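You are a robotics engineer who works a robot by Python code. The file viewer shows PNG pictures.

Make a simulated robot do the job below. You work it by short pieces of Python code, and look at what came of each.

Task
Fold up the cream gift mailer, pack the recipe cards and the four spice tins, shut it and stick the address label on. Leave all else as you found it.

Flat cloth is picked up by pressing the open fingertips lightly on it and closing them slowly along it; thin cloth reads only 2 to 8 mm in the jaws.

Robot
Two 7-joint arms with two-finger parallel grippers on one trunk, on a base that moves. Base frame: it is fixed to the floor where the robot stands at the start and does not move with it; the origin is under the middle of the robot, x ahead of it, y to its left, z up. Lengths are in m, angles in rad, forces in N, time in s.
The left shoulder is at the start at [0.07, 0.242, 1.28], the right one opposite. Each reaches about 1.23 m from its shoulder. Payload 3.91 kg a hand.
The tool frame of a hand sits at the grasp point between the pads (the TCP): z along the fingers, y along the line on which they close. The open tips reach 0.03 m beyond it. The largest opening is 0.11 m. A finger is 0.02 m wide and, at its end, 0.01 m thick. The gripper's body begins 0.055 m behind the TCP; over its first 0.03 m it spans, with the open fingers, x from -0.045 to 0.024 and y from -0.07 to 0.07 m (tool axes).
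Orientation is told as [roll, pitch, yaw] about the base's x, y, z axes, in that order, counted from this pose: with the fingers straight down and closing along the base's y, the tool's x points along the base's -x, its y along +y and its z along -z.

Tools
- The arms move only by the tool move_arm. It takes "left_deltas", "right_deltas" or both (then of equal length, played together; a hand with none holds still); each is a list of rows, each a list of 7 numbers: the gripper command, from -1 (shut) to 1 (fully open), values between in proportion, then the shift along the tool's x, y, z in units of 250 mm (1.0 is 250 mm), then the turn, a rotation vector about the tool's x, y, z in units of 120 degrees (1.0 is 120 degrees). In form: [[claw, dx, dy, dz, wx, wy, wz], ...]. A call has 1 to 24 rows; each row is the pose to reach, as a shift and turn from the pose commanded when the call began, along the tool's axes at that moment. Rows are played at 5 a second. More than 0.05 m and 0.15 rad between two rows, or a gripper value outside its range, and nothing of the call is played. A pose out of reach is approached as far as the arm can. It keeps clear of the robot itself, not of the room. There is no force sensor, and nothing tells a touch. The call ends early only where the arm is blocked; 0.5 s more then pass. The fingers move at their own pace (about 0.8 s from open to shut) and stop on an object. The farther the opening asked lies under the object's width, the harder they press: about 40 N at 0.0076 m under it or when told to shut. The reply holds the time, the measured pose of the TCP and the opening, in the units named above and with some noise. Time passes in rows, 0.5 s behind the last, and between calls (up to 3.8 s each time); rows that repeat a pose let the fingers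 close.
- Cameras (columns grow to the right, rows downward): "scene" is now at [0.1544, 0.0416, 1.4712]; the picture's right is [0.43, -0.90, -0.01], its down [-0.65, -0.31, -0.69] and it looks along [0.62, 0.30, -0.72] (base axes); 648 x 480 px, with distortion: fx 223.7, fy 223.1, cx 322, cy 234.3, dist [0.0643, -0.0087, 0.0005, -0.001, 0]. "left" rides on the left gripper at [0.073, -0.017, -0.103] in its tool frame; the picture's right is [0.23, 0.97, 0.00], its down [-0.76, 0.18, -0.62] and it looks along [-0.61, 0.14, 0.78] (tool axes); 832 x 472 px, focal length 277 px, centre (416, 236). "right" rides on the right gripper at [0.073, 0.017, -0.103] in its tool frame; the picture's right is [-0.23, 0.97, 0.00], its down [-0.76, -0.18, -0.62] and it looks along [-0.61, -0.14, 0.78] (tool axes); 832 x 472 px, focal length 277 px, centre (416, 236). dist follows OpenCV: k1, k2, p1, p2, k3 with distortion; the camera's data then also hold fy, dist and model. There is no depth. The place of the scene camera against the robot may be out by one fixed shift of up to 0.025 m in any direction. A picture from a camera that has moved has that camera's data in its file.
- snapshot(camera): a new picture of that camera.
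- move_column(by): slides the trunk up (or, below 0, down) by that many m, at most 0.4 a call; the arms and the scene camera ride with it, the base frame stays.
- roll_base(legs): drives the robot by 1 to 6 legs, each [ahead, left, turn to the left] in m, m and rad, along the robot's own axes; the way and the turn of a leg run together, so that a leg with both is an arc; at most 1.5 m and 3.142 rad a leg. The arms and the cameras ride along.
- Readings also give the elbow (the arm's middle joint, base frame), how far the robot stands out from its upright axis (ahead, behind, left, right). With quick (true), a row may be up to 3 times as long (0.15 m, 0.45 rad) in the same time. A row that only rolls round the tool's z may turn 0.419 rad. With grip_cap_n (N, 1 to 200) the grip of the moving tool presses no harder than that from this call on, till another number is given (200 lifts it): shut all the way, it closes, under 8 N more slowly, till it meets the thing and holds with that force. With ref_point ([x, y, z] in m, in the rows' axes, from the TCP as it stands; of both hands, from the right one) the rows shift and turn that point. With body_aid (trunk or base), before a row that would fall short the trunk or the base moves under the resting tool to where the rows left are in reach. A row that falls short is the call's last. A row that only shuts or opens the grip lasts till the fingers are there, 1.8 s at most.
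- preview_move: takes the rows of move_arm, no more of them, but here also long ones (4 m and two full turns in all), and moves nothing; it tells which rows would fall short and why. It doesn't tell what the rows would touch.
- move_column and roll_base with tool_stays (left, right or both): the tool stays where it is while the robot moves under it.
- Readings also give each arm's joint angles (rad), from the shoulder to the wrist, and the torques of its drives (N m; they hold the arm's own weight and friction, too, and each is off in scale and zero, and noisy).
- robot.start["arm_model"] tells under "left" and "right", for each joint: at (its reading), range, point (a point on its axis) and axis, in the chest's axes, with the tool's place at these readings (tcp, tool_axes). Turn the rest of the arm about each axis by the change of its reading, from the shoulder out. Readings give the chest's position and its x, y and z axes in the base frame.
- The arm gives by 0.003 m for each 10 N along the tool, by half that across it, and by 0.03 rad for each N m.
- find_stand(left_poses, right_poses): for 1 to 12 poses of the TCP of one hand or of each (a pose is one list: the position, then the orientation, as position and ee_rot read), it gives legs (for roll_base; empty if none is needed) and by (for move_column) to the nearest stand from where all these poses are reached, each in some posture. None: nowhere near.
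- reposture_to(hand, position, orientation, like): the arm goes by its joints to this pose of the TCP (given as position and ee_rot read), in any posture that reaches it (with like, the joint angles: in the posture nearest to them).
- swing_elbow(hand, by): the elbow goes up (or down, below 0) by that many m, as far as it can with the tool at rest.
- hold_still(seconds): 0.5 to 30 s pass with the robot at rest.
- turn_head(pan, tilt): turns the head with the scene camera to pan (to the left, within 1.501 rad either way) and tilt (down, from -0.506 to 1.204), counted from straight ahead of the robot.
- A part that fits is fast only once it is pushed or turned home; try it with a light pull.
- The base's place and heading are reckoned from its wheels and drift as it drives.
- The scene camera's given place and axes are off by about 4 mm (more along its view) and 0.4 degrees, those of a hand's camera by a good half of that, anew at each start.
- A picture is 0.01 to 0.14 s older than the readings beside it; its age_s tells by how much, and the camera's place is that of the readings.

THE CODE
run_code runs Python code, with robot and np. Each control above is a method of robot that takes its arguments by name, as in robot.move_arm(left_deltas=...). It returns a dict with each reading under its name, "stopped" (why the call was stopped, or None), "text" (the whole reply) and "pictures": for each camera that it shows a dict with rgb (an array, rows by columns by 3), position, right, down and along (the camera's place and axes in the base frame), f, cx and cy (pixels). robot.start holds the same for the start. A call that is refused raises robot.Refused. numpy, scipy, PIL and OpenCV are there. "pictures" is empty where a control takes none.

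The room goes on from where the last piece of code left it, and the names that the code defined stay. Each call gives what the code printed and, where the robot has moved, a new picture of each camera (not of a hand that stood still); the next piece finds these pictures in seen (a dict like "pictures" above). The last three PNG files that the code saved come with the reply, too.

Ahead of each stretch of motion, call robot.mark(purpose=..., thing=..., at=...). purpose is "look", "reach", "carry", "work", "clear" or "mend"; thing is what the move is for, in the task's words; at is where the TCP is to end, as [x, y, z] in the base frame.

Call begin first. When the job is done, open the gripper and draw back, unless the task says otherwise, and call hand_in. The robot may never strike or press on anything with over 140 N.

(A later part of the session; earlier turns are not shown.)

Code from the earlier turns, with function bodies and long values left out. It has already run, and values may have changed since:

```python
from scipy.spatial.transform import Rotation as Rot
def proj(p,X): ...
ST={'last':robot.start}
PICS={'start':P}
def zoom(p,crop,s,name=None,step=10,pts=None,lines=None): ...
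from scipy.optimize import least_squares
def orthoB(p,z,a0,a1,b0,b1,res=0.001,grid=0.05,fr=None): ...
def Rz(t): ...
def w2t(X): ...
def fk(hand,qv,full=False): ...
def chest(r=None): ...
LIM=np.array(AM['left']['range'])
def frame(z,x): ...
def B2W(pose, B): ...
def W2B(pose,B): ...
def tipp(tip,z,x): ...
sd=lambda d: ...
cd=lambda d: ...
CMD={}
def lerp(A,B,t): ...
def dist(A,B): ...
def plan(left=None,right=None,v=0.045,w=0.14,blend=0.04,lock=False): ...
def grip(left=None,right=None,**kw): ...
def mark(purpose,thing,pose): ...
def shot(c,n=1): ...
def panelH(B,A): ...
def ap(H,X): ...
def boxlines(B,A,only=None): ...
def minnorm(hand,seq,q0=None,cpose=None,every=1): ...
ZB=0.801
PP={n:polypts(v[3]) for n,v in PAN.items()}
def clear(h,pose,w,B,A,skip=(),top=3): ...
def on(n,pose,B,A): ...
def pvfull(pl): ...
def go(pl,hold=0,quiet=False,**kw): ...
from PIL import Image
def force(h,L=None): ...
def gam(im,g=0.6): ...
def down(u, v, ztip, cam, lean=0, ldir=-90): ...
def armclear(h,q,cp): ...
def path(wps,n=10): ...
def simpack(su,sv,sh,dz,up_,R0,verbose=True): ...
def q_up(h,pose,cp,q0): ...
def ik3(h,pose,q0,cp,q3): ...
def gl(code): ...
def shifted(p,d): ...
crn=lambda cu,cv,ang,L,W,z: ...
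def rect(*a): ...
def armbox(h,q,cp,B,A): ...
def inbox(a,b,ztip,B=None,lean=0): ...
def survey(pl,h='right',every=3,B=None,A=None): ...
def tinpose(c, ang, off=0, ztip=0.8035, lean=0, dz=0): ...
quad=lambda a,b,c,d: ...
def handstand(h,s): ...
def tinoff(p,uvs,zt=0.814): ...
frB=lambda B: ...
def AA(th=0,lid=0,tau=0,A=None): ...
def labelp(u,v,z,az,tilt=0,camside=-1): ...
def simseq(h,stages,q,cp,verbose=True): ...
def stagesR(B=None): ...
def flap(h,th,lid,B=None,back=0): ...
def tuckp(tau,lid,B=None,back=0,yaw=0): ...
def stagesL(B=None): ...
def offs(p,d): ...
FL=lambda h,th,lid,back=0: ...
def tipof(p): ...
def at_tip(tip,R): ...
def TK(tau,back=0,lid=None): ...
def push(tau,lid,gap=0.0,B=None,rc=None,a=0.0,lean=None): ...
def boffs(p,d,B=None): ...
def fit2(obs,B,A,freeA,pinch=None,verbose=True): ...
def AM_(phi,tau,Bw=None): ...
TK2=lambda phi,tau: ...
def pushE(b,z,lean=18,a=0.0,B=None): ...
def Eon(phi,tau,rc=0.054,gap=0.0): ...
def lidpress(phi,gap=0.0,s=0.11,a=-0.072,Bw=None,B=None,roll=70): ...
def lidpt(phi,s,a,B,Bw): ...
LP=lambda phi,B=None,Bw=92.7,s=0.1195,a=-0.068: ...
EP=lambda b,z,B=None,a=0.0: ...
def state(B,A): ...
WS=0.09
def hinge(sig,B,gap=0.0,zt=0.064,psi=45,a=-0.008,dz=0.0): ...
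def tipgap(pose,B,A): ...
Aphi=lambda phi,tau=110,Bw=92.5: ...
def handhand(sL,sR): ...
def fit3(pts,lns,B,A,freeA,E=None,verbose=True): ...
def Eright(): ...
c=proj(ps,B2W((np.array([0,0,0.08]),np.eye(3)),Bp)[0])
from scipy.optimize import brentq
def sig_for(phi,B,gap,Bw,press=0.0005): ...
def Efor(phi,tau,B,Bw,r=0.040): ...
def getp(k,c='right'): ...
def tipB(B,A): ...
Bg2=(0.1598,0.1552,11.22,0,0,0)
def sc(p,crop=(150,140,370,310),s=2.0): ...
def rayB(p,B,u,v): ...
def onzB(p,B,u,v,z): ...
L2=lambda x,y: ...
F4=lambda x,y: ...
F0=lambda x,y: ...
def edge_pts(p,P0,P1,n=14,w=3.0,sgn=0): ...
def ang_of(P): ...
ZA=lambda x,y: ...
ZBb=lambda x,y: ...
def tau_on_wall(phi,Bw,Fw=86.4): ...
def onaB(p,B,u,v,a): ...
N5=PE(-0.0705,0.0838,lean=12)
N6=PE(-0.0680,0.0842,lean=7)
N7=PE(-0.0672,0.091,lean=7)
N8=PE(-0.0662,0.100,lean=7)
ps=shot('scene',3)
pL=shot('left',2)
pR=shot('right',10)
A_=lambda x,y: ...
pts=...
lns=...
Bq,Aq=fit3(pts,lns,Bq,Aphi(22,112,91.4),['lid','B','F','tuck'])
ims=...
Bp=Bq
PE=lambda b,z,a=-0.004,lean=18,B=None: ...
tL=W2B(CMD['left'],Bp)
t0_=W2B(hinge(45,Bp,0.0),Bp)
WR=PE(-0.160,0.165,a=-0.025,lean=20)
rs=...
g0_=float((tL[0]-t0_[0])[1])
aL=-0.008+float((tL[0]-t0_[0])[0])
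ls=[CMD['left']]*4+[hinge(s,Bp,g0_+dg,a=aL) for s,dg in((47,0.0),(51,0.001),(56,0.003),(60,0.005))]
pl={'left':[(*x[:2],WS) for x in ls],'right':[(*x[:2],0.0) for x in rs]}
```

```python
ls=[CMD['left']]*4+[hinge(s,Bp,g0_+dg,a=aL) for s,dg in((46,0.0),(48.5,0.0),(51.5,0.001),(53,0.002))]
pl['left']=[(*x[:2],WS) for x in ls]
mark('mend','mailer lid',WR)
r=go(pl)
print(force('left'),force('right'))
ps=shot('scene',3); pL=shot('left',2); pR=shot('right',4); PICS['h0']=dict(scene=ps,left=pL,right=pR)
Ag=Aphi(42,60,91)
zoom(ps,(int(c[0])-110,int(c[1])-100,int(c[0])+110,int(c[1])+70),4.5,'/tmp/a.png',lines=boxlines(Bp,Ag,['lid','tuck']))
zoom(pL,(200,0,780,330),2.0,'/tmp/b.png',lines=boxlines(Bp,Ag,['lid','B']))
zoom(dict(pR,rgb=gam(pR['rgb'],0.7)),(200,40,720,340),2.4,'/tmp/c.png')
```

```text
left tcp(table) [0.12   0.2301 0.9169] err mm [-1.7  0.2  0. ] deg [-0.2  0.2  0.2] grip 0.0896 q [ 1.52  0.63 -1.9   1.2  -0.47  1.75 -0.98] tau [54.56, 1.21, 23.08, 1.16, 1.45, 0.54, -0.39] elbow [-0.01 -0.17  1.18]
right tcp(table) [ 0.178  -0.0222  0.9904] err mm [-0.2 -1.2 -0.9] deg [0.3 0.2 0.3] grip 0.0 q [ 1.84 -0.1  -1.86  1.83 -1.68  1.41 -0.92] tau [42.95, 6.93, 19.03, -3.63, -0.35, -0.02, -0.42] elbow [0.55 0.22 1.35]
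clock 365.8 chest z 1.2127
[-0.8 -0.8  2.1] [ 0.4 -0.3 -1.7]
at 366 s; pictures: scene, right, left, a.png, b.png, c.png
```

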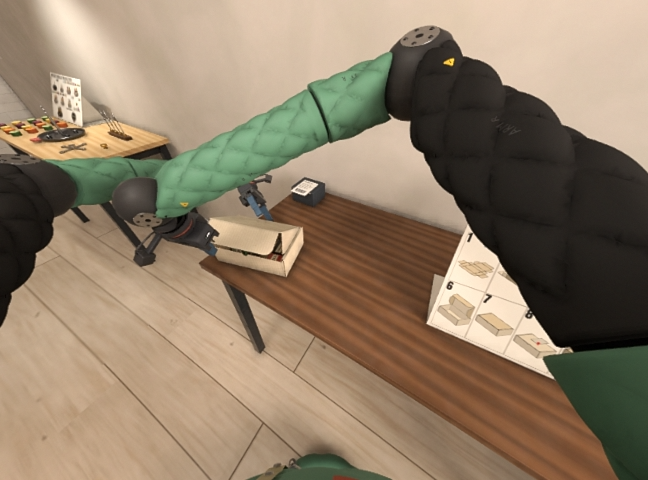

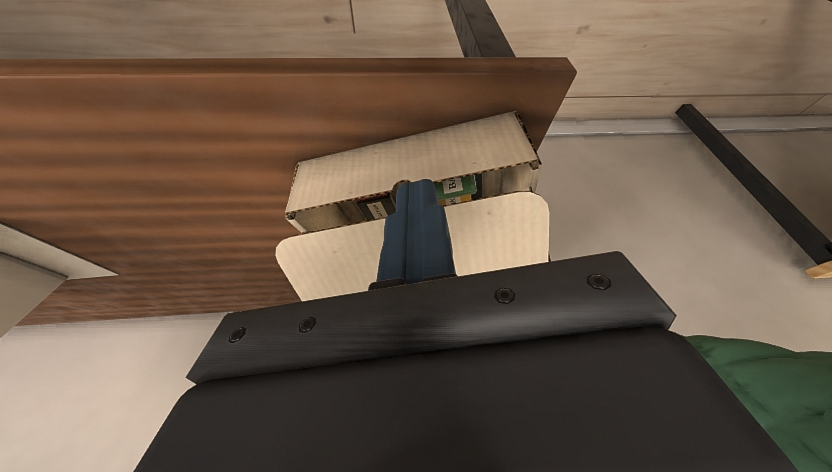

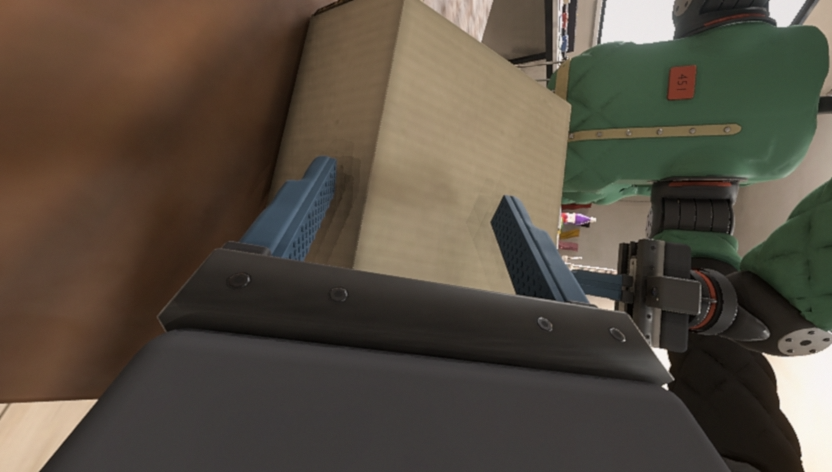

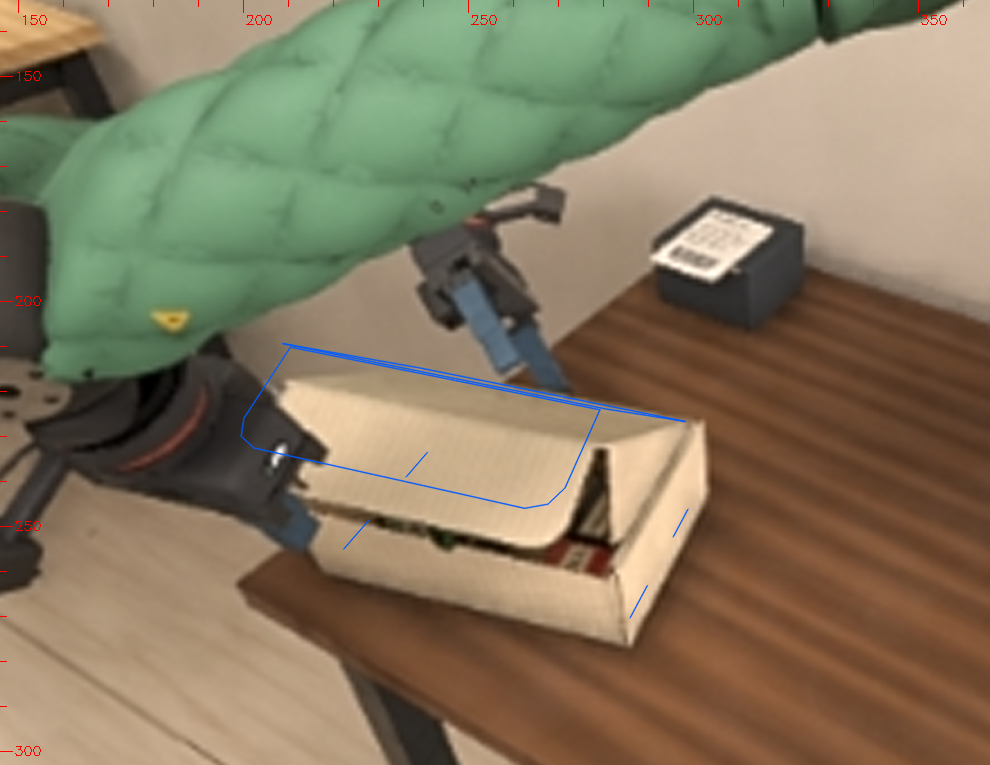

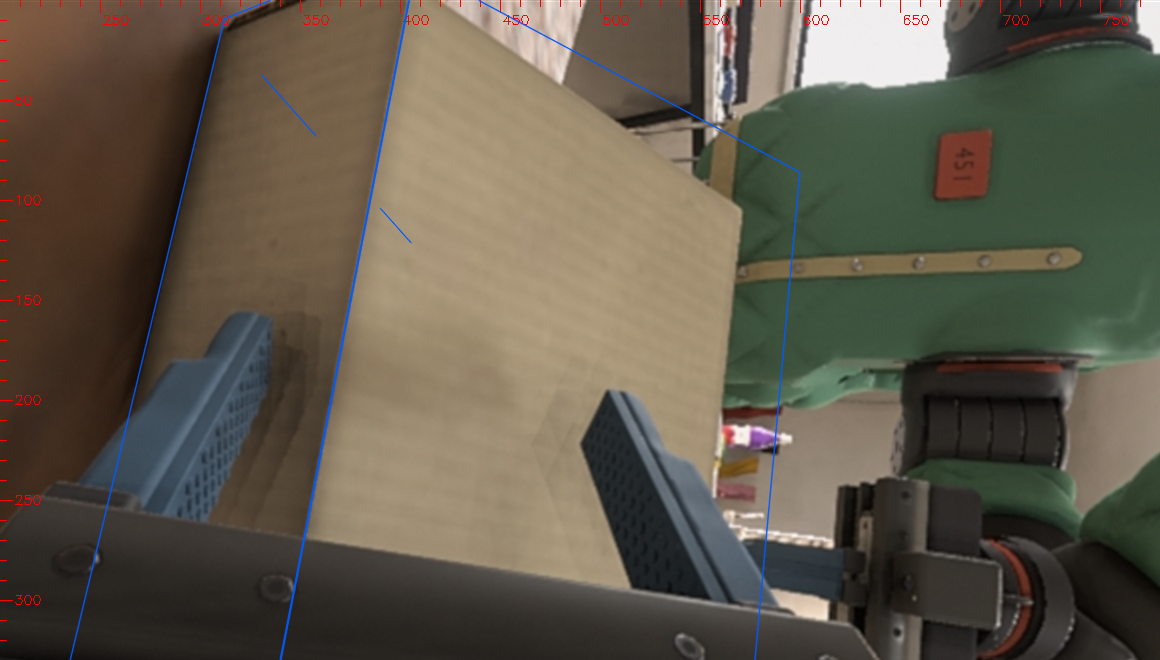

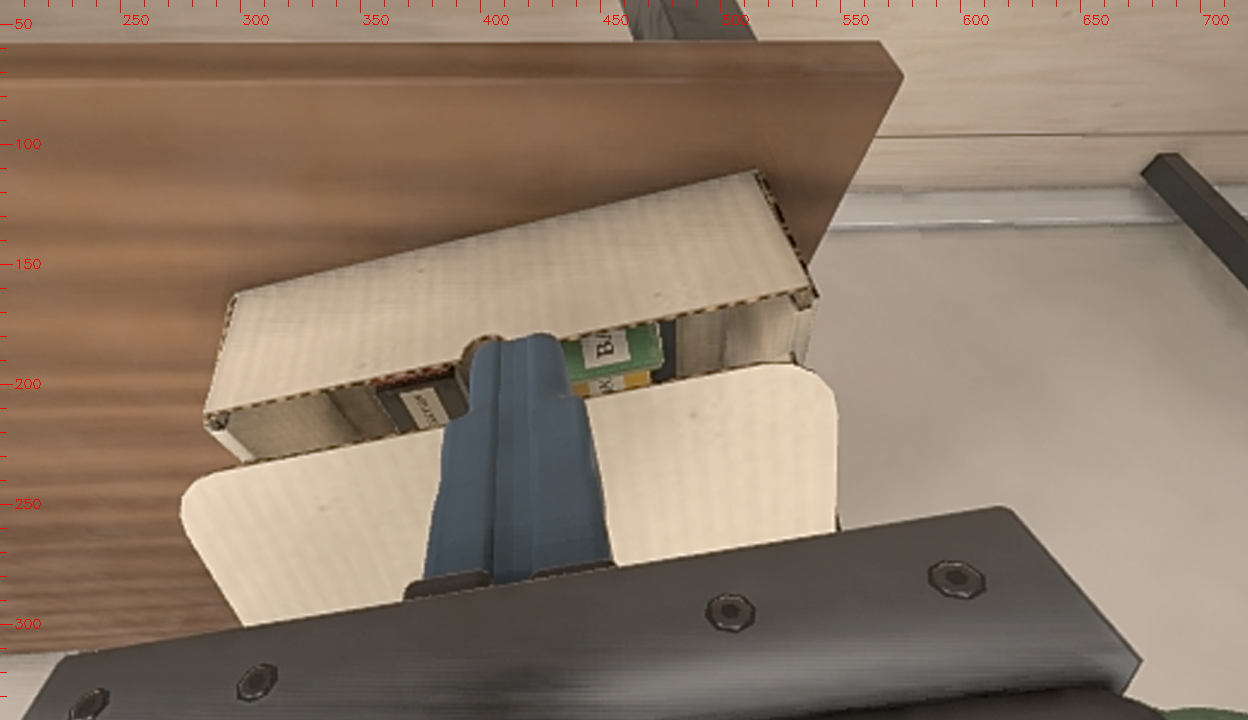

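```python
pR=shot('right',10); PICS['h0']['right']=pR
pts=[(pR,'F',[0.1247,-0.0812,0],*A_(235,293),1.5),(pR,'F',[-0.1247,-0.0812,0],*A_(755,171),1.5),(pR,'F',[0.1247,-0.1614,0],*A_(205,414),1.5),(pR,'F',[-0.1247,-0.1614,0],*A_(811,288),1.5),
     (pL,'lid',[0.1178,0.3208,0],200+741/2,209/2,1.5),(pL,'B',[0.1247,0.0812,0],200+222/2,30/2,2)]
lns=[(pL,'B',[-0.05,0.1614,-0.001],[0.1,0.1614,-0.001],[(200+303/2,535/2),(200+408/2,5/2)],2),
     (pR,'tuck',[-0.09,0.395,0],[0.09,0.395,0],[A_(250,464),A_(760,366)],1),
     (pR,'tuck',[0.1129,0.33,0],[0.1129,0.375,0],[A_(243,625),A_(186,527)],1),(pR,'tuck',[-0.1129,0.33,0],[-0.1129,0.375,0],[A_(837,520),A_(837,420)],1)]
Bq,Aq=fit3(pts,lns,Bp,Aphi(31,62,91.2),['lid','B','F','tuck'])
state(Bq,Aq)
zoom(dict(rgb=gam(pR['rgb'],0.6)),(400,150,520,230),10,'/tmp/a.png')
zoom(ps,(190,190,320,290),8,'/tmp/b.png',lines=boxlines(Bq,Aq,['lid','tuck']))
```

```text
B [ 0.1604  0.1556 13.1022] {'lid': 55.8, 'B': 90.3, 'F': 86.2, 'tuck': 63.9} res [ 0.7 -0.8 -0.6  0.  -0.3 -0.1  0.1  0.3  0.8 -1.6  0.3 -0.4  1.5  1.5 -0.8 -0.9  1.4  0.4 -1.1 -1.4]
phi 33.9 tau 63.9 E on tuck [-0.0233  0.4162 -0.0493] E in box [-0.0233 -0.1588  0.1642] tuck tip [-0.     -0.1158  0.1321]
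left tip corners on lid [[-0.0079, 0.1806, -0.0021], [-0.0078, 0.1976, -0.0081], [0.0041, 0.1766, -0.0135], [0.0042, 0.1936, -0.0194]]
at 366 s; pictures: a.png, b.png
```

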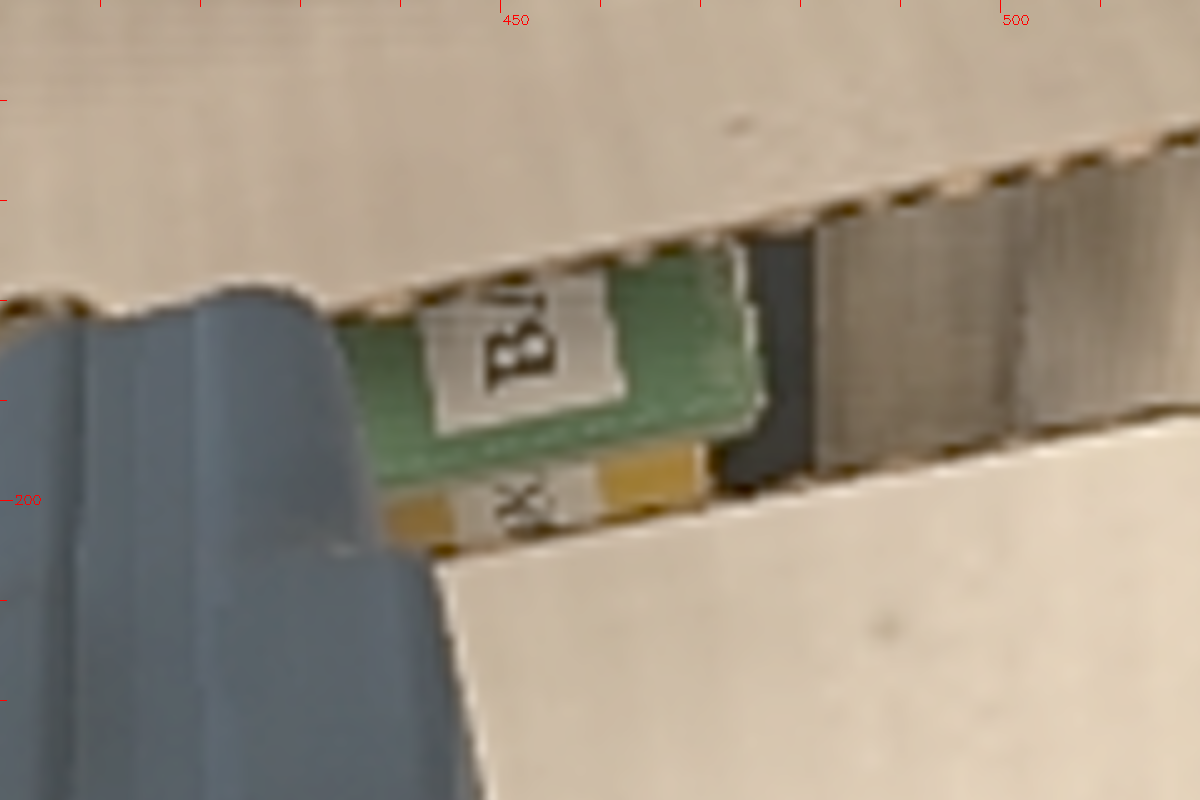

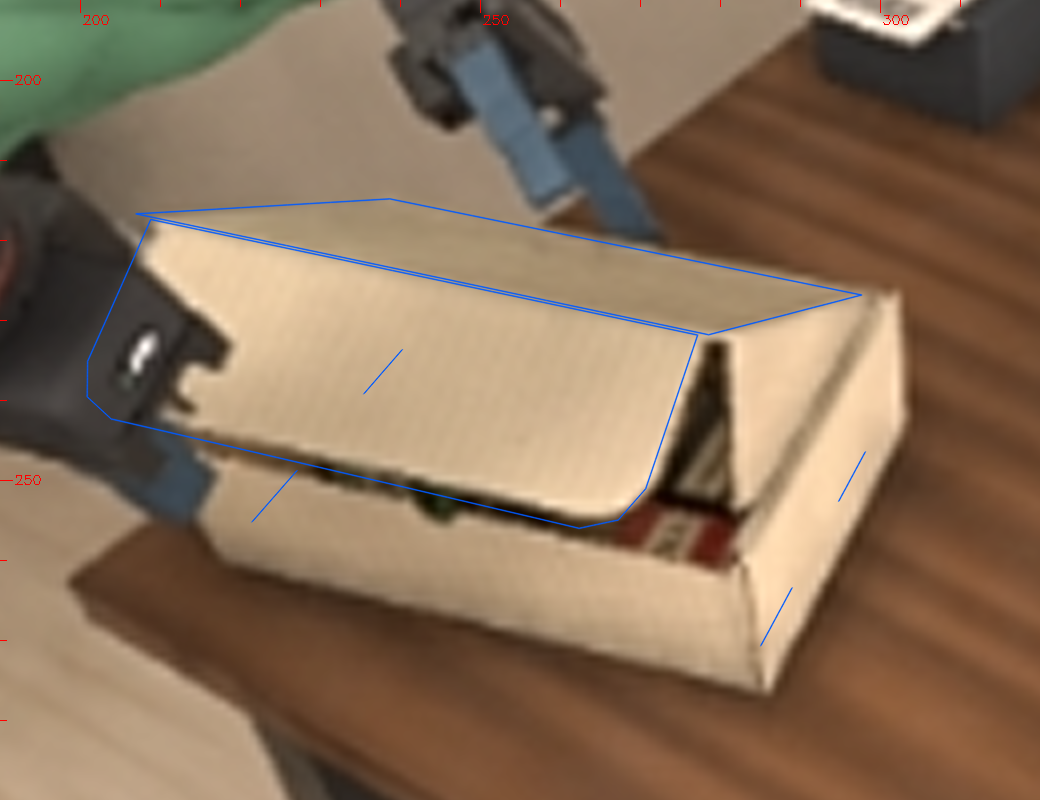

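```python
Bg8=Bp; Bp=Bq; Ap=dict(Aq); p8=PICS['g8']['right']
def tinpt(x,s,w,B,d=0.0):
    a0,b0,z0,th,yw=x; R=Rz(np.radians(yw))@Rot.from_euler('x',th,degrees=True).as_matrix()
    return B2W((np.array([a0,b0,z0])+R@np.array([w,-s,-d]),np.eye(3)),B)[0]
G8=lambda x,y:np.array([310+x/5.5,125+y/5.5])
def f(x):
    o=list(proj(pR,tinpt(x,0,0.0101,Bp))-[443.7,193.6])+list(proj(pR,tinpt(x,0,-0.0101,Bp))-[462.6,189.5])
    o+=list(proj(pR,tinpt(x,0.0085,0,Bp))-[452.2,185.3])
    o+=list(proj(p8,tinpt(x,0.021,0,Bg8))-G8(940,190))
    o+=[proj(p8,tinpt(x,0.021,0.0101,Bg8))[0]-G8(866,208)[0],proj(p8,tinpt(x,0.021,-0.0101,Bg8))[0]-G8(1022,168)[0]]
    return np.r_[o,x[4]*0.3]
s=least_squares(f,[-0.05,-0.04,0.06,45,0],x_scale=[.001,.001,.001,1,1]); XT=s.x; print(np.round(XT,4),np.round(s.fun,1))
for nm,s_,d in(('rear top',-0.003,0),('rear bottom',-0.003,0.0135),('front top',0.064,0),('front bottom',0.064,0.0135)): print(nm,np.round(W2B((tinpt(XT,s_,0,Bp,d),np.eye(3)),Bp)[0],4))
def tpinch(phi,tau,a=-0.095,y=0.377,off=0.0,B=None,Bw=90.5):
    return on('tuck',tipp([a,y,off],[1,0,0],[0,-1,0]),B or Bp,Aphi(phi,tau,Bw))
TP0=tpinch(33.9,63.9); print(np.round(W2B(TP0,Bp)[0],4),np.round(W2B(TP0,Bp)[1].T,2).tolist(),dist(CMD['left'],TP0))
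```

```text
[-0.0465 -0.0469  0.0641 38.6864  1.8857] [ 0.2  0.3 -0.3  0.4 -0.7 -1.   0.6  0.2 -0.4  0.4  0.6]
rear top [-0.0466 -0.0446  0.0659]
rear bottom [-0.0468 -0.0362  0.0554]
front top [-0.0448 -0.0969  0.0241]
front bottom [-0.0451 -0.0884  0.0135]
[-0.125  -0.1005  0.141 ] [[0.0, 0.87, 0.5], [0.0, -0.5, 0.87], [1.0, -0.0, 0.0]] (np.float64(0.21087534799860969), 0.7922008688840826)
at 366 s; pictures: none, as the robot has not moved
```

```python
def toolback(p,d): return (p[0]-d*p[1][:,2],p[1])
TPa=tpinch(33.9,63.9,a=-0.140); w1=boffs(toolback(CMD['left'],0.055),[0,0,0.015],Bp)
mid=lerp(w1,TPa,0.55); w2=at_tip(B2W(([-0.150,-0.015,0.185],np.eye(3)),Bp)[0],mid[1])
plA=plan(left=[(*w1,WS),(*w2,0.05),(*tpinch(33.9,63.9,a=-0.158),0.03),(*TPa,0.03)],blend=0.04)
for s in plA['left']: print(np.round(W2B((tipof(s),np.eye(3)),Bp)[0],3),round(s[2],3),clear('left',s[:2],s[2],Bp,Ap,top=2),handhand(s,(*CMD['right'],0)))
print(pvfull(plA))
HOLD=(55,-2)
seqs=[('pre',[s[:2] for s in plA['left']]),('in',[TP0]),('lift',[tpinch(33.9+(HOLD[0]-33.9)*t,63.9+(HOLD[1]-63.9)*t) for t in np.linspace(0.1,1,10)])]
qL=simseq('left',seqs,np.array(ST['last']['left_joint angles']),chest())
def gp(a,b,z,lean,roll=0,B=None):
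    R=frame([0,sd(lean),-cd(lean)],[0,-cd(lean),-sd(lean)]); R=Rot.from_euler('y',-roll,degrees=True).as_matrix()@R
    return B2W(at_tip(np.array([a,b,z]),R),B or Bp)
AH=Aphi(*HOLD,90.5); LH=(*tpinch(*HOLD),0.002)
for nm,p_,w_ in(('over',gp(-0.047,-0.070,0.105,20),0.066),('bay0',gp(-0.047,-0.050,0.037,20),0.066),('bay1',gp(-0.047,-0.029,0.016,22),0.05),('bay2',gp(-0.047,-0.016,0.016,22),0.066),('cross',gp(0,-0.04,0.045,20),0.066),('pap0',gp(0.057,-0.044,0.009,17,4),0.066),('pap1',gp(0.054,-0.031,0.009,17,4),0.066)):
    print(nm,clear('right',p_,w_,Bp,AH,top=5),handhand(LH,(*p_,w_)))
    qR=minnorm('right',path([CMD['right'],p_],8),every=0)[-1]; print('    ',np.round(qR,2),armbox('right',qR,chest(),Bp,AH),armclear('right',qR,chest()))
```

```text
[-0.016  0.077  0.119] 0.09 [(17, 'B', 'tip-'), (18, 'lid', 'tip-')] 0.195
[-0.047  0.082  0.144] 0.086 [(29, 'B', 'tip-'), (31, 'lid', 'tip-')] 0.203
[-0.077  0.057  0.156] 0.076 [(25, 'lid', 'tip-'), (30, 'B', 'tip-')] 0.188
[-0.104  0.029  0.167] 0.066 [(19, 'lid', 'tip-'), (20, 'dL', 'tip-')] 0.175
[-0.132  0.001  0.178] 0.056 [(22, 'dL', 'tip-'), (22, 'lid', 'tip-')] 0.16
[-0.15  -0.032  0.175] 0.046 [(30, 'dL', 'tip-'), (30, 'lid', 'tip-')] 0.148
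[-0.154 -0.064  0.16 ] 0.039 [(34, 'dL', 'tip-'), (37, 'lid', 'tip-')] 0.135
[-0.154 -0.096  0.143] 0.031 [(39, 'dL', 'tip-'), (43, 'tuck', 'tip+')] 0.125
[-0.14  -0.101  0.141] 0.03 [(30, 'dL', 'tip-'), (30, 'tuck', 'tip-')] 0.112
every row is in reach
pre      [ 1.39  1.17 -1.84  1.54 -0.03  1.48 -0.96] err 0.000 margin J6 0.14 min|q6| 1.48 [-0.07 -0.47  1.16]
in       [ 1.39  1.17 -1.84  1.62 -0.02  1.39 -0.96] err 0.000 margin J6 0.54 min|q6| 1.39 [-0.07 -0.46  1.15]
lift     [ 1.73  1.09 -2.08  1.59  0.13  1.4   0.62] err 0.000 margin J3 0.49 min|q6| 1.38 [-0.08 -0.42  1.24]
over [(22, 'F', 'tip+'), (28, 'dL', 'fin+'), (28, 'tuck', 'block'), (35, 'iL', 'tip+'), (35, 'sL', 'tip+')] 0.021
     [ 1.75 -0.08 -1.94  1.63 -1.74  1.32 -1.1 ] (0.046, 'tuck') ([0.239], array([0.55, 0.23, 1.3 ]))
bay0 [(8, 'F', 'fin+'), (19, 'dL', 'block'), (21, 'iL', 'fin+'), (21, 'sL', 'fin+'), (25, 'tuck', 'wrist')] 0.019
     [ 1.68 -0.09 -2.01  1.57 -1.8   1.26 -1.11] (0.003, 'tuck') ([0.213], array([0.55, 0.23, 1.26]))
bay1 [(4, 'F', 'body'), (11, 'iL', 'body'), (11, 'sL', 'body'), (12, 'base', 'tip+'), (13, 'table', 'tip+')] 0.014
     [ 1.66 -0.1  -2.04  1.53 -1.84  1.24 -1.12] (-0.015, 'tuck') ([0.208], array([0.54, 0.23, 1.25]))
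bay2 [(7, 'dL', 'body'), (9, 'tuck', 'wrist'), (10, 'iL', 'body'), (10, 'sL', 'body'), (11, 'base', 'tip+')] 0.002
     [ 1.66 -0.09 -2.04  1.51 -1.84  1.23 -1.14] (-0.024, 'tuck') ([0.205], array([0.55, 0.23, 1.24]))
cross [(13, 'tuck', 'wrist'), (21, 'F', 'fin-'), (37, 'lid', 'block'), (41, 'base', 'tip+'), (43, 'table', 'tip+')] 0.043
     [ 1.7  -0.01 -2.01  1.67 -1.82  1.25 -1.09] (-0.0, 'tuck') ([0.194], array([0.58, 0.26, 1.27]))
pap0 [(0, 'F', 'body'), (2, 'base', 'tip+'), (4, 'table', 'tip+'), (11, 'iR', 'body'), (11, 'sR', 'body')] 0.083
     [ 1.68  0.05 -2.06  1.73 -1.8   1.26 -1.11] (-0.003, 'tuck') ([0.163], array([0.61, 0.28, 1.26]))
pap1 [(2, 'base', 'tip+'), (2, 'tuck', 'wrist'), (4, 'F', 'body'), (4, 'table', 'tip+'), (11, 'dR', 'body')] 0.079
     [ 1.68  0.05 -2.06  1.71 -1.79  1.26 -1.14] (-0.013, 'tuck') ([0.161], array([0.61, 0.28, 1.25]))
at 366 s; pictures: scene
```

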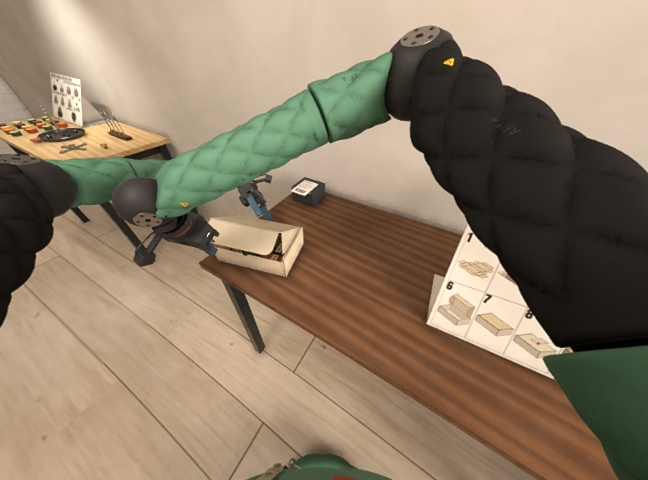

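```python
def swivel(h,q,dz,cp=None):
    cp=cp or chest(); q=np.array(q,float); pp,RR=fk(h,q); pose=(cp[0]+cp[1]@pp,cp[1]@RR); ez=lambda q:(cp[0]+cp[1]@fk(h,q,True)[2][3])[2]; z0=ez(q)
    for it in range(400):
        if abs(ez(q)-z0-dz)<0.002: break
        p_,R_,pts_,axs=fk(h,q,True); J=np.r_[np.cross(axs,p_-pts_).T,axs.T]; n=np.linalg.svd(J)[2][-1]
        g=(ez(q+1e-3*n)-ez(q))/1e-3
        if abs(g)<0.01: break
        q=minnorm(h,[pose],q+0.015*n*np.sign(g*(z0+dz-ez(q))),cp,every=0)[-1]
    return q
q0=np.array(ST['last']['right_joint angles'])
poses={'bay1':gp(-0.047,-0.029,0.016,22),'bay2':gp(-0.047,-0.016,0.016,22),'pap1':gp(0.054,-0.031,0.009,17,4)}
for dz in(0,0.1,0.2,0.3):
    q=swivel('right',q0,dz); print('dz',dz,np.round(q,2),np.round(w2t(chest()[0]+chest()[1]@fk('right',q,True)[2][3]),2))
    for nm,p_ in poses.items():
        qR=minnorm('right',path([CMD['right'],p_],8),q,every=0)[-1]; print('   ',nm,np.round(qR,2),[armbox('right',qR,chest(),Bp,Aphi(*hd,90.5))[0] for hd in((55,-2),(58,-2),(55,-12))],armclear('right',qR,chest())[1])
pp_,RR_w,pts_,axs_=fk('right',q0,True); print('joint points behind tips',np.round((pts_-pp_)@RR_w-[0,0,0.03],3)[4:])
print(LIM)
```

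```text
dz 0 [ 1.84 -0.1  -1.86  1.83 -1.68  1.41 -0.92] [0.55 0.21 1.35]
    bay1 [ 1.66 -0.1  -2.04  1.53 -1.84  1.24 -1.12] [-0.015, -0.008, -0.007] [0.54 0.23 1.25]
    bay2 [ 1.66 -0.09 -2.04  1.51 -1.84  1.23 -1.14] [-0.024, -0.017, -0.015] [0.55 0.23 1.24]
    pap1 [ 1.68  0.05 -2.06  1.71 -1.79  1.26 -1.14] [-0.013, -0.003, -0.002] [0.61 0.28 1.25]
dz 0.1 [ 2.06 -0.18 -2.02  1.83 -1.51  1.16 -0.91] [0.54 0.15 1.45]
    bay1 [ 1.83 -0.21 -2.24  1.53 -1.65  1.03 -1.07] [0.003, 0.011, 0.013] [0.51 0.18 1.33]
    bay2 [ 1.82 -0.2  -2.24  1.51 -1.64  1.03 -1.1 ] [-0.008, 0.001, 0.002] [0.51 0.19 1.32]
    pap1 [ 1.86 -0.07 -2.26  1.71 -1.62  1.02 -1.1 ] [-0.011, -0.001, -0.0] [0.57 0.23 1.34]
dz 0.2 [ 2.35 -0.36 -2.23  1.83 -1.21  0.81 -1.  ] [0.51 0.02 1.55]
    bay1 [ 2.03 -0.4  -2.48  1.53 -1.35  0.74 -1.1 ] [0.02, 0.031, 0.033] [0.46 0.09 1.4 ]
    bay2 [ 2.03 -0.4  -2.5   1.51 -1.32  0.73 -1.14] [0.009, 0.02, 0.022] [0.46 0.09 1.4 ]
    pap1 [ 2.07 -0.3  -2.52  1.71 -1.32  0.69 -1.15] [0.003, 0.013, 0.015] [0.5  0.12 1.43]
dz 0.3 [ 2.41 -0.4  -2.27  1.83 -1.13  0.74 -1.04] [ 0.51 -0.01  1.56]
    bay1 [ 2.03 -0.4  -2.48  1.53 -1.34  0.74 -1.1 ] [0.021, 0.031, 0.033] [0.46 0.09 1.4 ]
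    bay2 [ 2.03 -0.4  -2.5   1.51 -1.32  0.72 -1.14] [0.009, 0.02, 0.022] [0.46 0.09 1.4 ]
    pap1 [ 2.09 -0.31 -2.54  1.71 -1.29  0.67 -1.15] [0.004, 0.015, 0.016] [0.49 0.11 1.44]
joint points behind tips [[-0.203 -0.266 -0.275]
 [-0.     0.    -0.22 ]
 [-0.    -0.    -0.165]]
[[-1.1519  2.9671]
 [-0.4014  2.5656]
 [-2.5656  2.5656]
 [ 0.0349  2.5133]
 [-2.8623  2.8623]
 [-2.0071  2.0071]
 [-3.002   3.002 ]]
at 366 s; pictures: none, as the robot has not moved
```

```python
PP['tuck']=np.c_[PP['tuck'][:,0],0.3208+(PP['tuck'][:,1]-PP['tuck'][:,1].min())*(0.395-0.3208)/(PP['tuck'][:,1].max()-PP['tuck'][:,1].min()),PP['tuck'][:,2]]
poses={'bay0':gp(-0.047,-0.054,0.034,18),'bayA':gp(-0.047,-0.040,0.026,22),'bay1':gp(-0.047,-0.031,0.017,22),'bay2':gp(-0.047,-0.019,0.017,26),'pap0':gp(0.058,-0.044,0.010,17,2),'pap1':gp(0.055,-0.033,0.010,18,2)}
AH=Aphi(56,-2,90.5); LH=(*tpinch(56,-2,a=-0.098),0.002)
for nm,p_ in poses.items(): print(nm,clear('right',p_,0.062,Bp,AH,top=4),handhand(LH,(*p_,0.062)))
for dz in(0,0.1,0.15,0.2):
    q=swivel('right',q0,dz); o=[]
    for nm,p_ in poses.items():
        qR=minnorm('right',path([CMD['right'],p_],8),q,every=0)[-1]; o.append((nm,armbox('right',qR,chest(),Bp,AH)[0]))
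    print(dz,o,np.round(qR,2))
```

```text
bay0 [(5, 'F', 'fin+'), (19, 'dL', 'block'), (23, 'iL', 'fin+'), (23, 'sL', 'fin+')] 0.02
bayA [(12, 'F', 'fin+'), (19, 'dL', 'block'), (21, 'base', 'tip-'), (21, 'iL', 'body')] 0.025
bay1 [(5, 'F', 'body'), (12, 'base', 'tip+'), (12, 'iL', 'body'), (12, 'sL', 'body')] 0.02
bay2 [(6, 'F', 'body'), (10, 'iL', 'body'), (10, 'sL', 'body'), (12, 'base', 'tip-')] 0.025
pap0 [(3, 'F', 'body'), (5, 'base', 'tip+'), (7, 'table', 'tip+'), (8, 'iR', 'body')] 0.096
pap1 [(2, 'F', 'body'), (5, 'base', 'tip+'), (7, 'iR', 'body'), (7, 'sR', 'body')] 0.093
0 [('bay0', 0.006), ('bayA', 0.002), ('bay1', -0.007), ('bay2', -0.006), ('pap0', 0.005), ('pap1', -0.001)] [ 1.68  0.06 -2.06  1.73 -1.83  1.23 -1.1 ]
0.1 [('bay0', 0.023), ('bayA', 0.021), ('bay1', 0.011), ('bay2', 0.013), ('pap0', 0.008), ('pap1', 0.001)] [ 1.87 -0.06 -2.27  1.73 -1.67  1.   -1.05]
0.15 [('bay0', 0.029), ('bayA', 0.029), ('bay1', 0.02), ('bay2', 0.023), ('pap0', 0.012), ('pap1', 0.005)] [ 1.97 -0.16 -2.38  1.73 -1.56  0.85 -1.04]
0.2 [('bay0', 0.029), ('bayA', 0.035), ('bay1', 0.028), ('bay2', 0.029), ('pap0', 0.022), ('pap1', 0.015)] [ 2.09 -0.31 -2.54  1.73 -1.37  0.64 -1.08]
at 366 s; pictures: none, as the robot has not moved
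```

```python
mark('mend','mailer tuck flap',TPa)
r=go(plA)
ps=shot('scene',3); pL=shot('left',3); pR=shot('right',3); PICS['h1']=dict(scene=ps,left=pL,right=pR)
Hs=panelH(Bp,Ap); tl=[tuple(ap(Hs['tuck'],np.array(x))) for x in([[-0.1129,0.3208,0],[-0.1129,0.38,0]],[[-0.094,0.395,0],[0.094,0.395,0]],[[-0.1129,0.3208,0],[0.1129,0.3208,0]],[[0.1129,0.3208,0],[0.1129,0.38,0]])]
zoom(dict(pL,rgb=gam(pL['rgb'],0.8)),(200,30,650,310),2.8,'/tmp/a.png',lines=tl)
zoom(dict(pR,rgb=gam(pR['rgb'],0.8)),(250,80,750,320),2.6,'/tmp/b.png',lines=tl+boxlines(Bp,Ap,['F']))
```

```text
left tcp(table) [0.0156 0.0198 0.9422] err mm [-2.   0.7  0.2] deg [-0.1 -0.1  0. ] grip 0.0297 q [ 1.4   1.19 -1.84  1.57 -0.03  1.47 -0.96] tau [35.7, 8.6, 24.11, 4.38, 1.64, 0.58, -0.27] elbow [-0.07 -0.47  1.16]
right tcp(table) [ 0.178  -0.0222  0.9904] err mm [-0.2 -1.2 -0.9] deg [0.2 0.2 0.3] grip 0.0 q [ 1.84 -0.09 -1.86  1.83 -1.69  1.4  -0.92] tau [43.31, 6.55, 18.28, -3.59, -0.23, 0.13, -0.37] elbow [0.56 0.22 1.35]
clock 368.5 chest z 1.2125
at 369 s; pictures: scene, left, a.png, b.png
```

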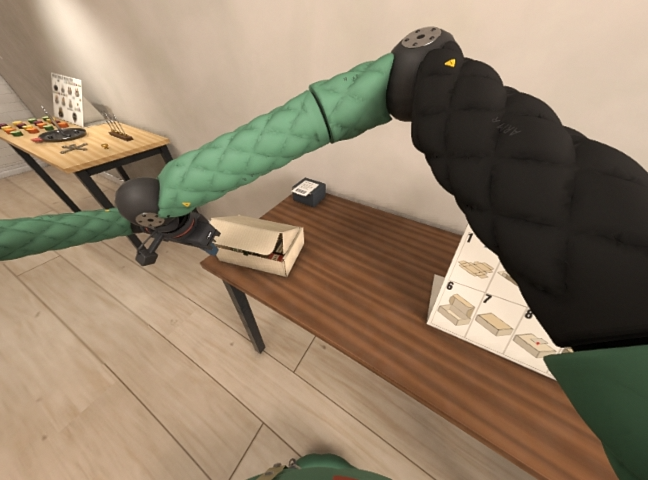

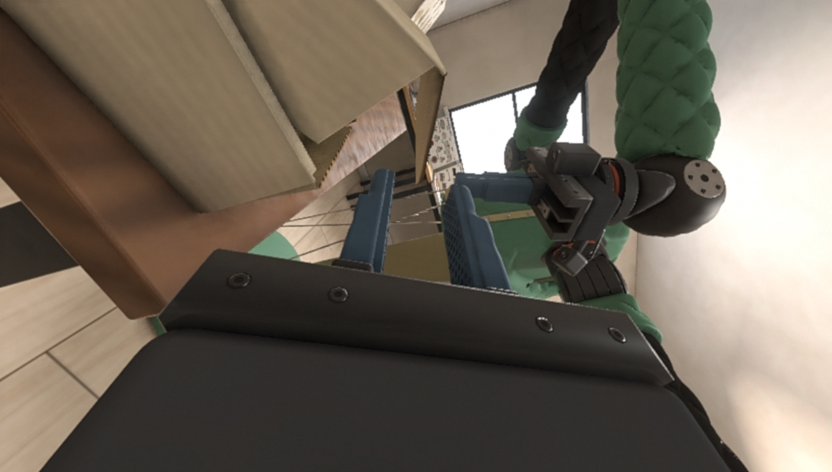

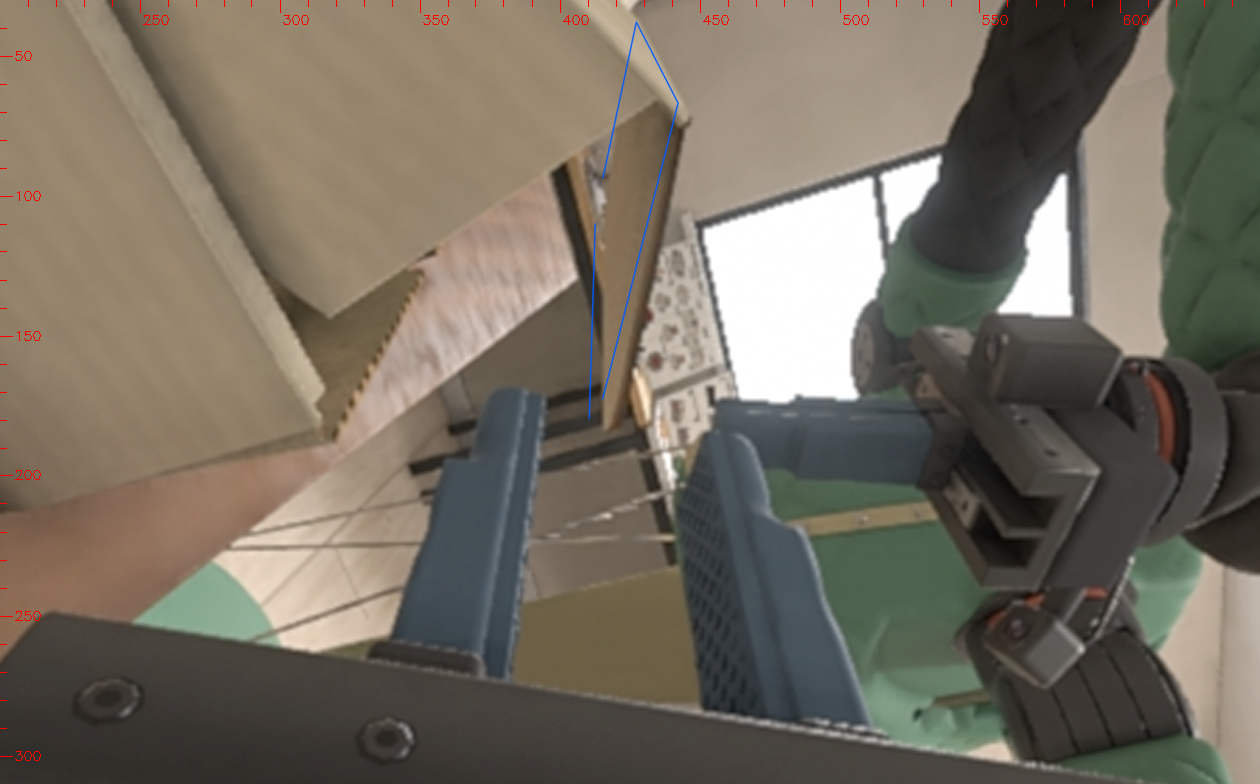

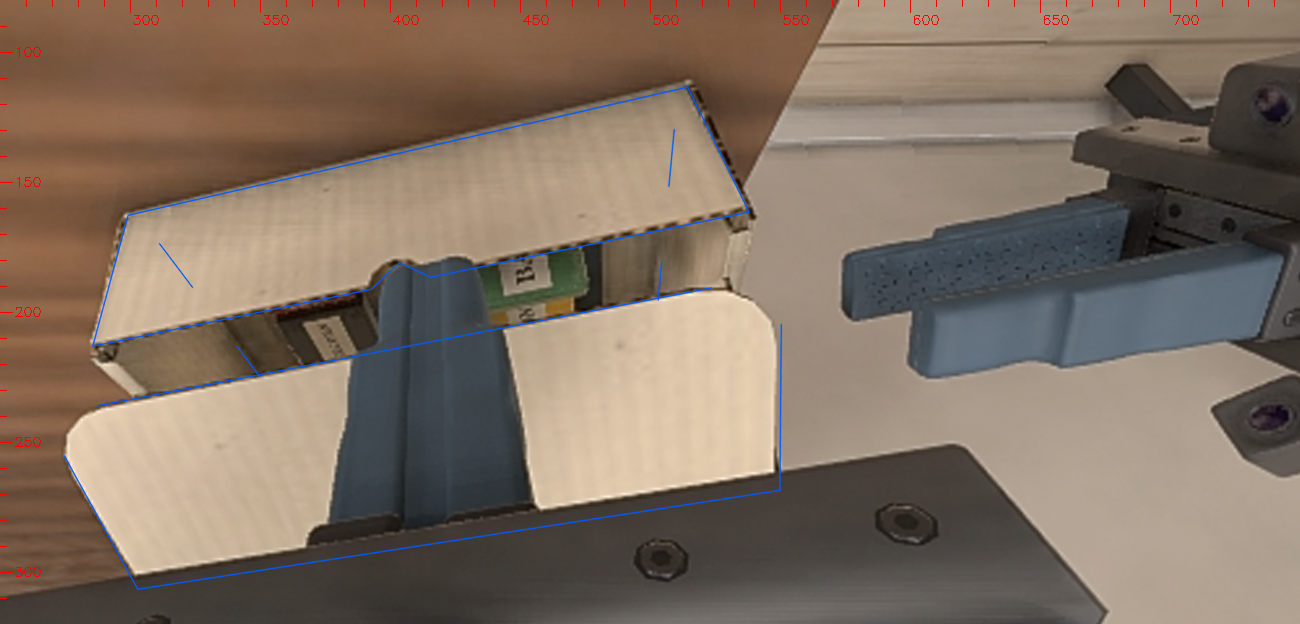

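```python
pts=[(pR,'F',[0.1247,-0.0812,0],*A_(235,293),1.5),(pR,'F',[-0.1247,-0.0812,0],*A_(755,171),1.5),(pR,'F',[0.1247,-0.1614,0],*A_(205,414),1.5),(pR,'F',[-0.1247,-0.1614,0],*A_(811,288),1.5),
     (pL,'lid',[-0.1178,0.3208,0],445,74,1.5),(pL,'tuck',[-0.097,0.395,0],418,183,1.5),(pL,'oL',[-0.2089,-0.0812,0],314,183.6,2),(pL,'oL',[-0.1267,-0.0812,0],201,211,3)]
lns=[(pR,'tuck',[-0.09,0.395,0],[0.09,0.395,0],[A_(250,464),A_(760,366)],1)]
Bq,Aq=fit3(pts,lns,Bp,Ap,['lid','F','tuck']); state(Bq,Aq)
Bp=Bq; Ap=dict(Aq); ph0=180-Ap['B']-Ap['lid']; ta0=Ap['tuck']
tpinch=lambda phi,tau,a=-0.097,y=0.377,off=0.0,B=None,Bw=90.3: on('tuck',tipp([a,y,off],[1,0,0],[0,-1,0]),B or Bp,Aphi(phi,tau,Bw))
TP0=tpinch(ph0,ta0); print(np.round(W2B(TP0,Bp)[0]-W2B(CMD['left'],Bp)[0],4))
mark('mend','mailer tuck flap',TP0)
r=go({'left':[(*lerp(CMD['left'],TP0,0.6)[:2],0.03),(*TP0,0.022)]},quiet=True)
r=grip(left=0.0,grip_cap_n=25,quiet=True); print(r['left_grip_width'],force('left'))
T50=tpinch(50,12)
rowsL=[(*tpinch(ph0+(50-ph0)*t,ta0+(12-ta0)*t),0.0) for t in(0.08,0.2,0.32,0.44,0.56,0.68,0.8,0.92,1.0)]
assert 0.0005<r['left_grip_width']<0.005
mark('mend','mailer lid',T50)
r=go({'left':rowsL}); print(force('left'))
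ps=shot('scene',3); pL=shot('left',3); pR=shot('right',6); PICS['h2']=dict(scene=ps,left=pL,right=pR)
Ag=Aphi(50,12,90.3)
zoom(ps,(190,160,320,290),7,'/tmp/a.png')
zoom(dict(pR,rgb=gam(pR['rgb'],0.7)),(250,80,650,320),3.2,'/tmp/b.png',lines=boxlines(Bp,Ag,['F']))
```

```text
B [ 0.1607  0.1535 13.5803] {'lid': 55.6, 'F': 87.5, 'tuck': 61.3} res [ 0.1 -1.1 -0.7 -1.4 -0.3  0.4 -0.1 -0.1  0.  -0.1 -0.7  1.2 -0.3 -1.7 -0.5  0.9  0.9 -0.1]
phi 34.1 tau 61.3 E on tuck [-0.0245  0.417  -0.0432] E in box [-0.0245 -0.1565  0.1642] tuck tip [ 0.     -0.1172  0.1358]
left tip corners on lid [[-0.1434, 0.3377, 0.0603], [-0.1435, 0.3538, 0.0524], [-0.1433, 0.3302, 0.045], [-0.1434, 0.3464, 0.0371]]
[ 0.0437 -0.0042  0.003 ]
0.002 [ 0.6 -0.7 -1.1]
left tcp(table) [0.0525 0.0594 1.0383] err mm [-0.2 -0.1  0.4] deg [ 0.1 -0.1 -0.1] grip 0.0019 q [ 1.67  1.16 -2.02  1.67  0.07  1.38  0.3 ] tau [34.93, -2.42, 24.89, 3.86, 1.7, 0.23, -0.26] elbow [-0.07 -0.46  1.22]
right tcp(table) [ 0.178  -0.0221  0.9903] err mm [-0.2 -1.1 -1. ] deg [0.2 0.2 0.3] grip 0.0 q [ 1.84 -0.09 -1.86  1.83 -1.68  1.41 -0.92] tau [42.71, 5.23, 19.4, -3.29, -0.3, 0.16, -0.29] elbow [0.56 0.22 1.35]
clock 373.6 chest z 1.2124
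[-1.2  0.6  0.1]
at 374 s; pictures: scene, left, a.png, b.png
```

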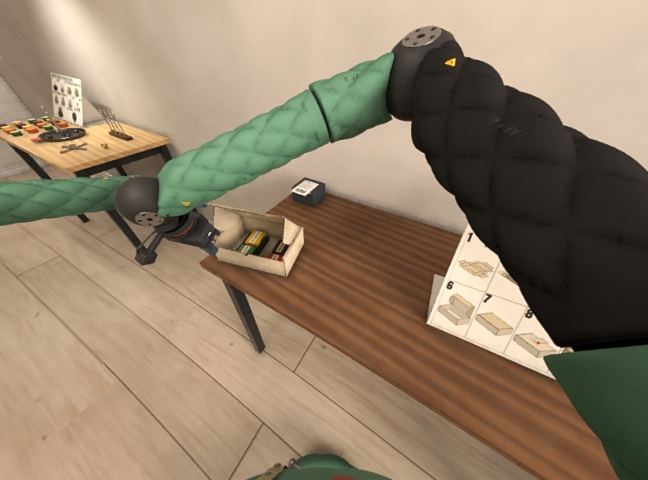

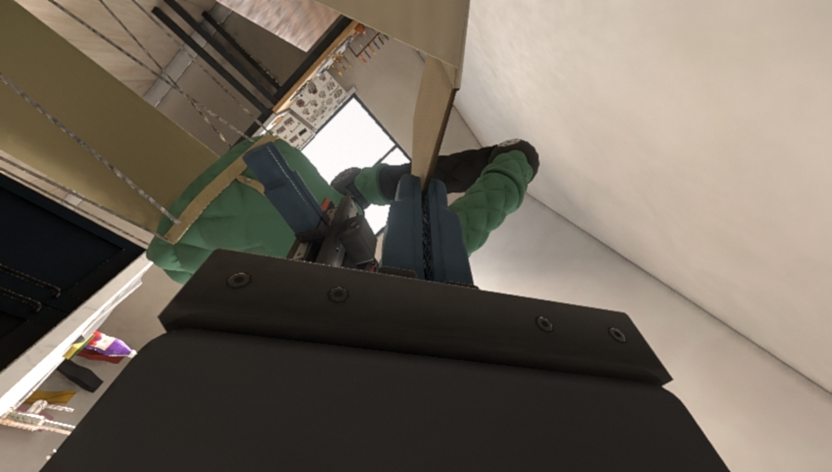

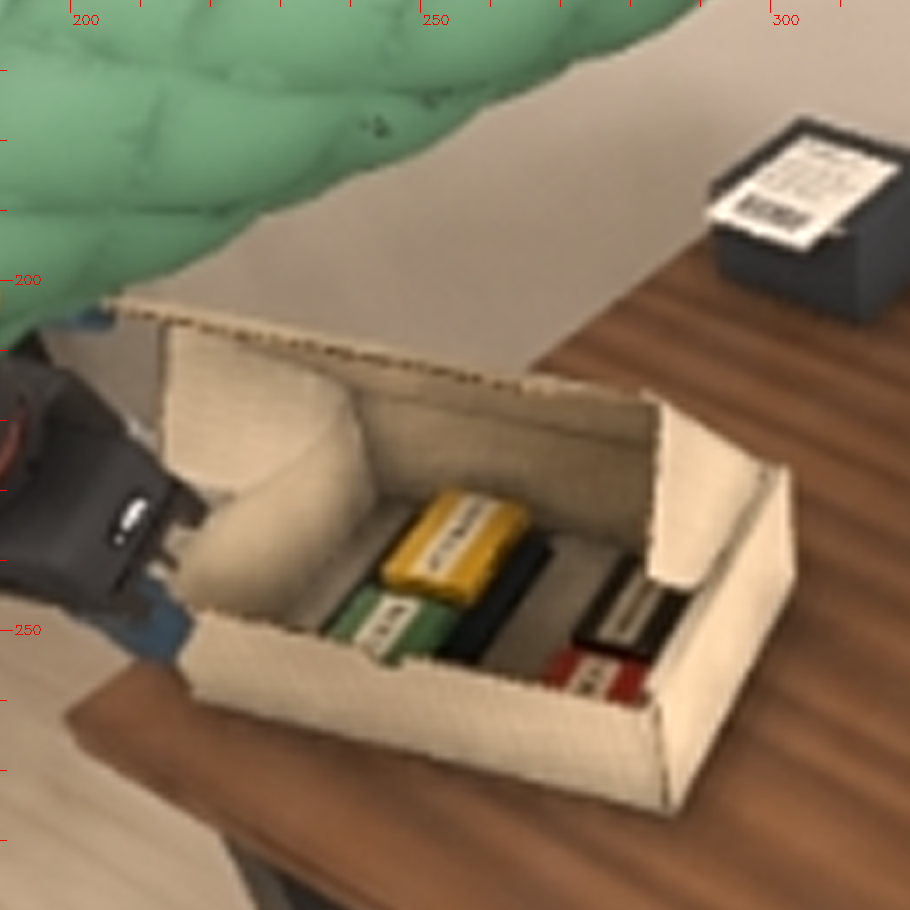

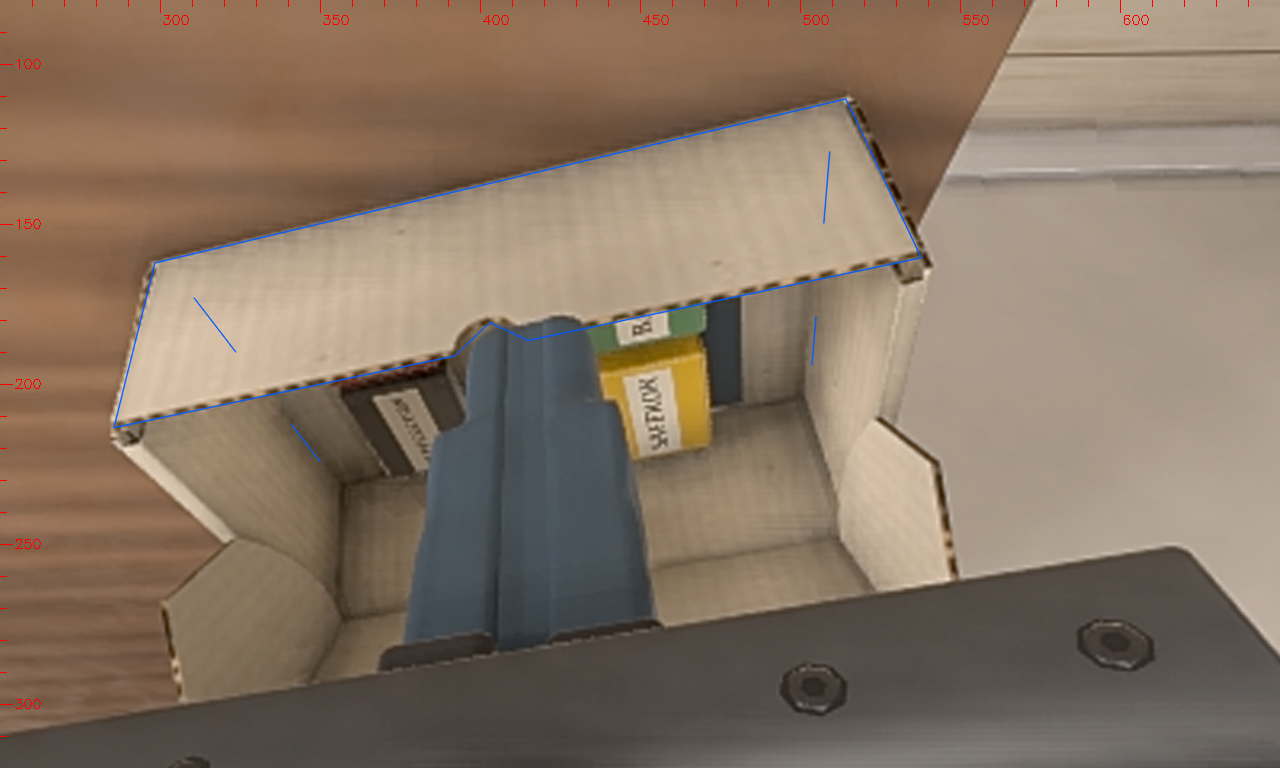

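```python
pR=shot('right',12); PICS['h2']['right']=pR
H_=lambda x,y:(250+x/3.2,80+y/3.2)
print('floor corners',np.round(onzB(pR,Bp,*H_(803,400),0.001),4),np.round(onzB(pR,Bp,*H_(341,483),0.001),4))
ims=[gam(orthoB(pR,ZB+z,-0.13,0.13,-0.03,0.09,res=0.0002,grid=0.01,fr=frB(Bp)),0.6) for z in(0.0155,0.0245)]
Image.fromarray(np.vstack(ims)).save('/tmp/a.png')
ps=shot('scene',16)
ims=[gam(orthoB(ps,ZB+z,-0.13,0.13,-0.06,0.09,res=0.0003,grid=0.02,fr=frB(Bp)),0.7) for z in(0.0155,0.0245)]
Image.fromarray(np.vstack(ims)).save('/tmp/b.png')
```

```text
floor corners [-0.1185  0.0862  0.001 ] [0.1189 0.081  0.001 ]
at 374 s; pictures: a.png, b.png
```

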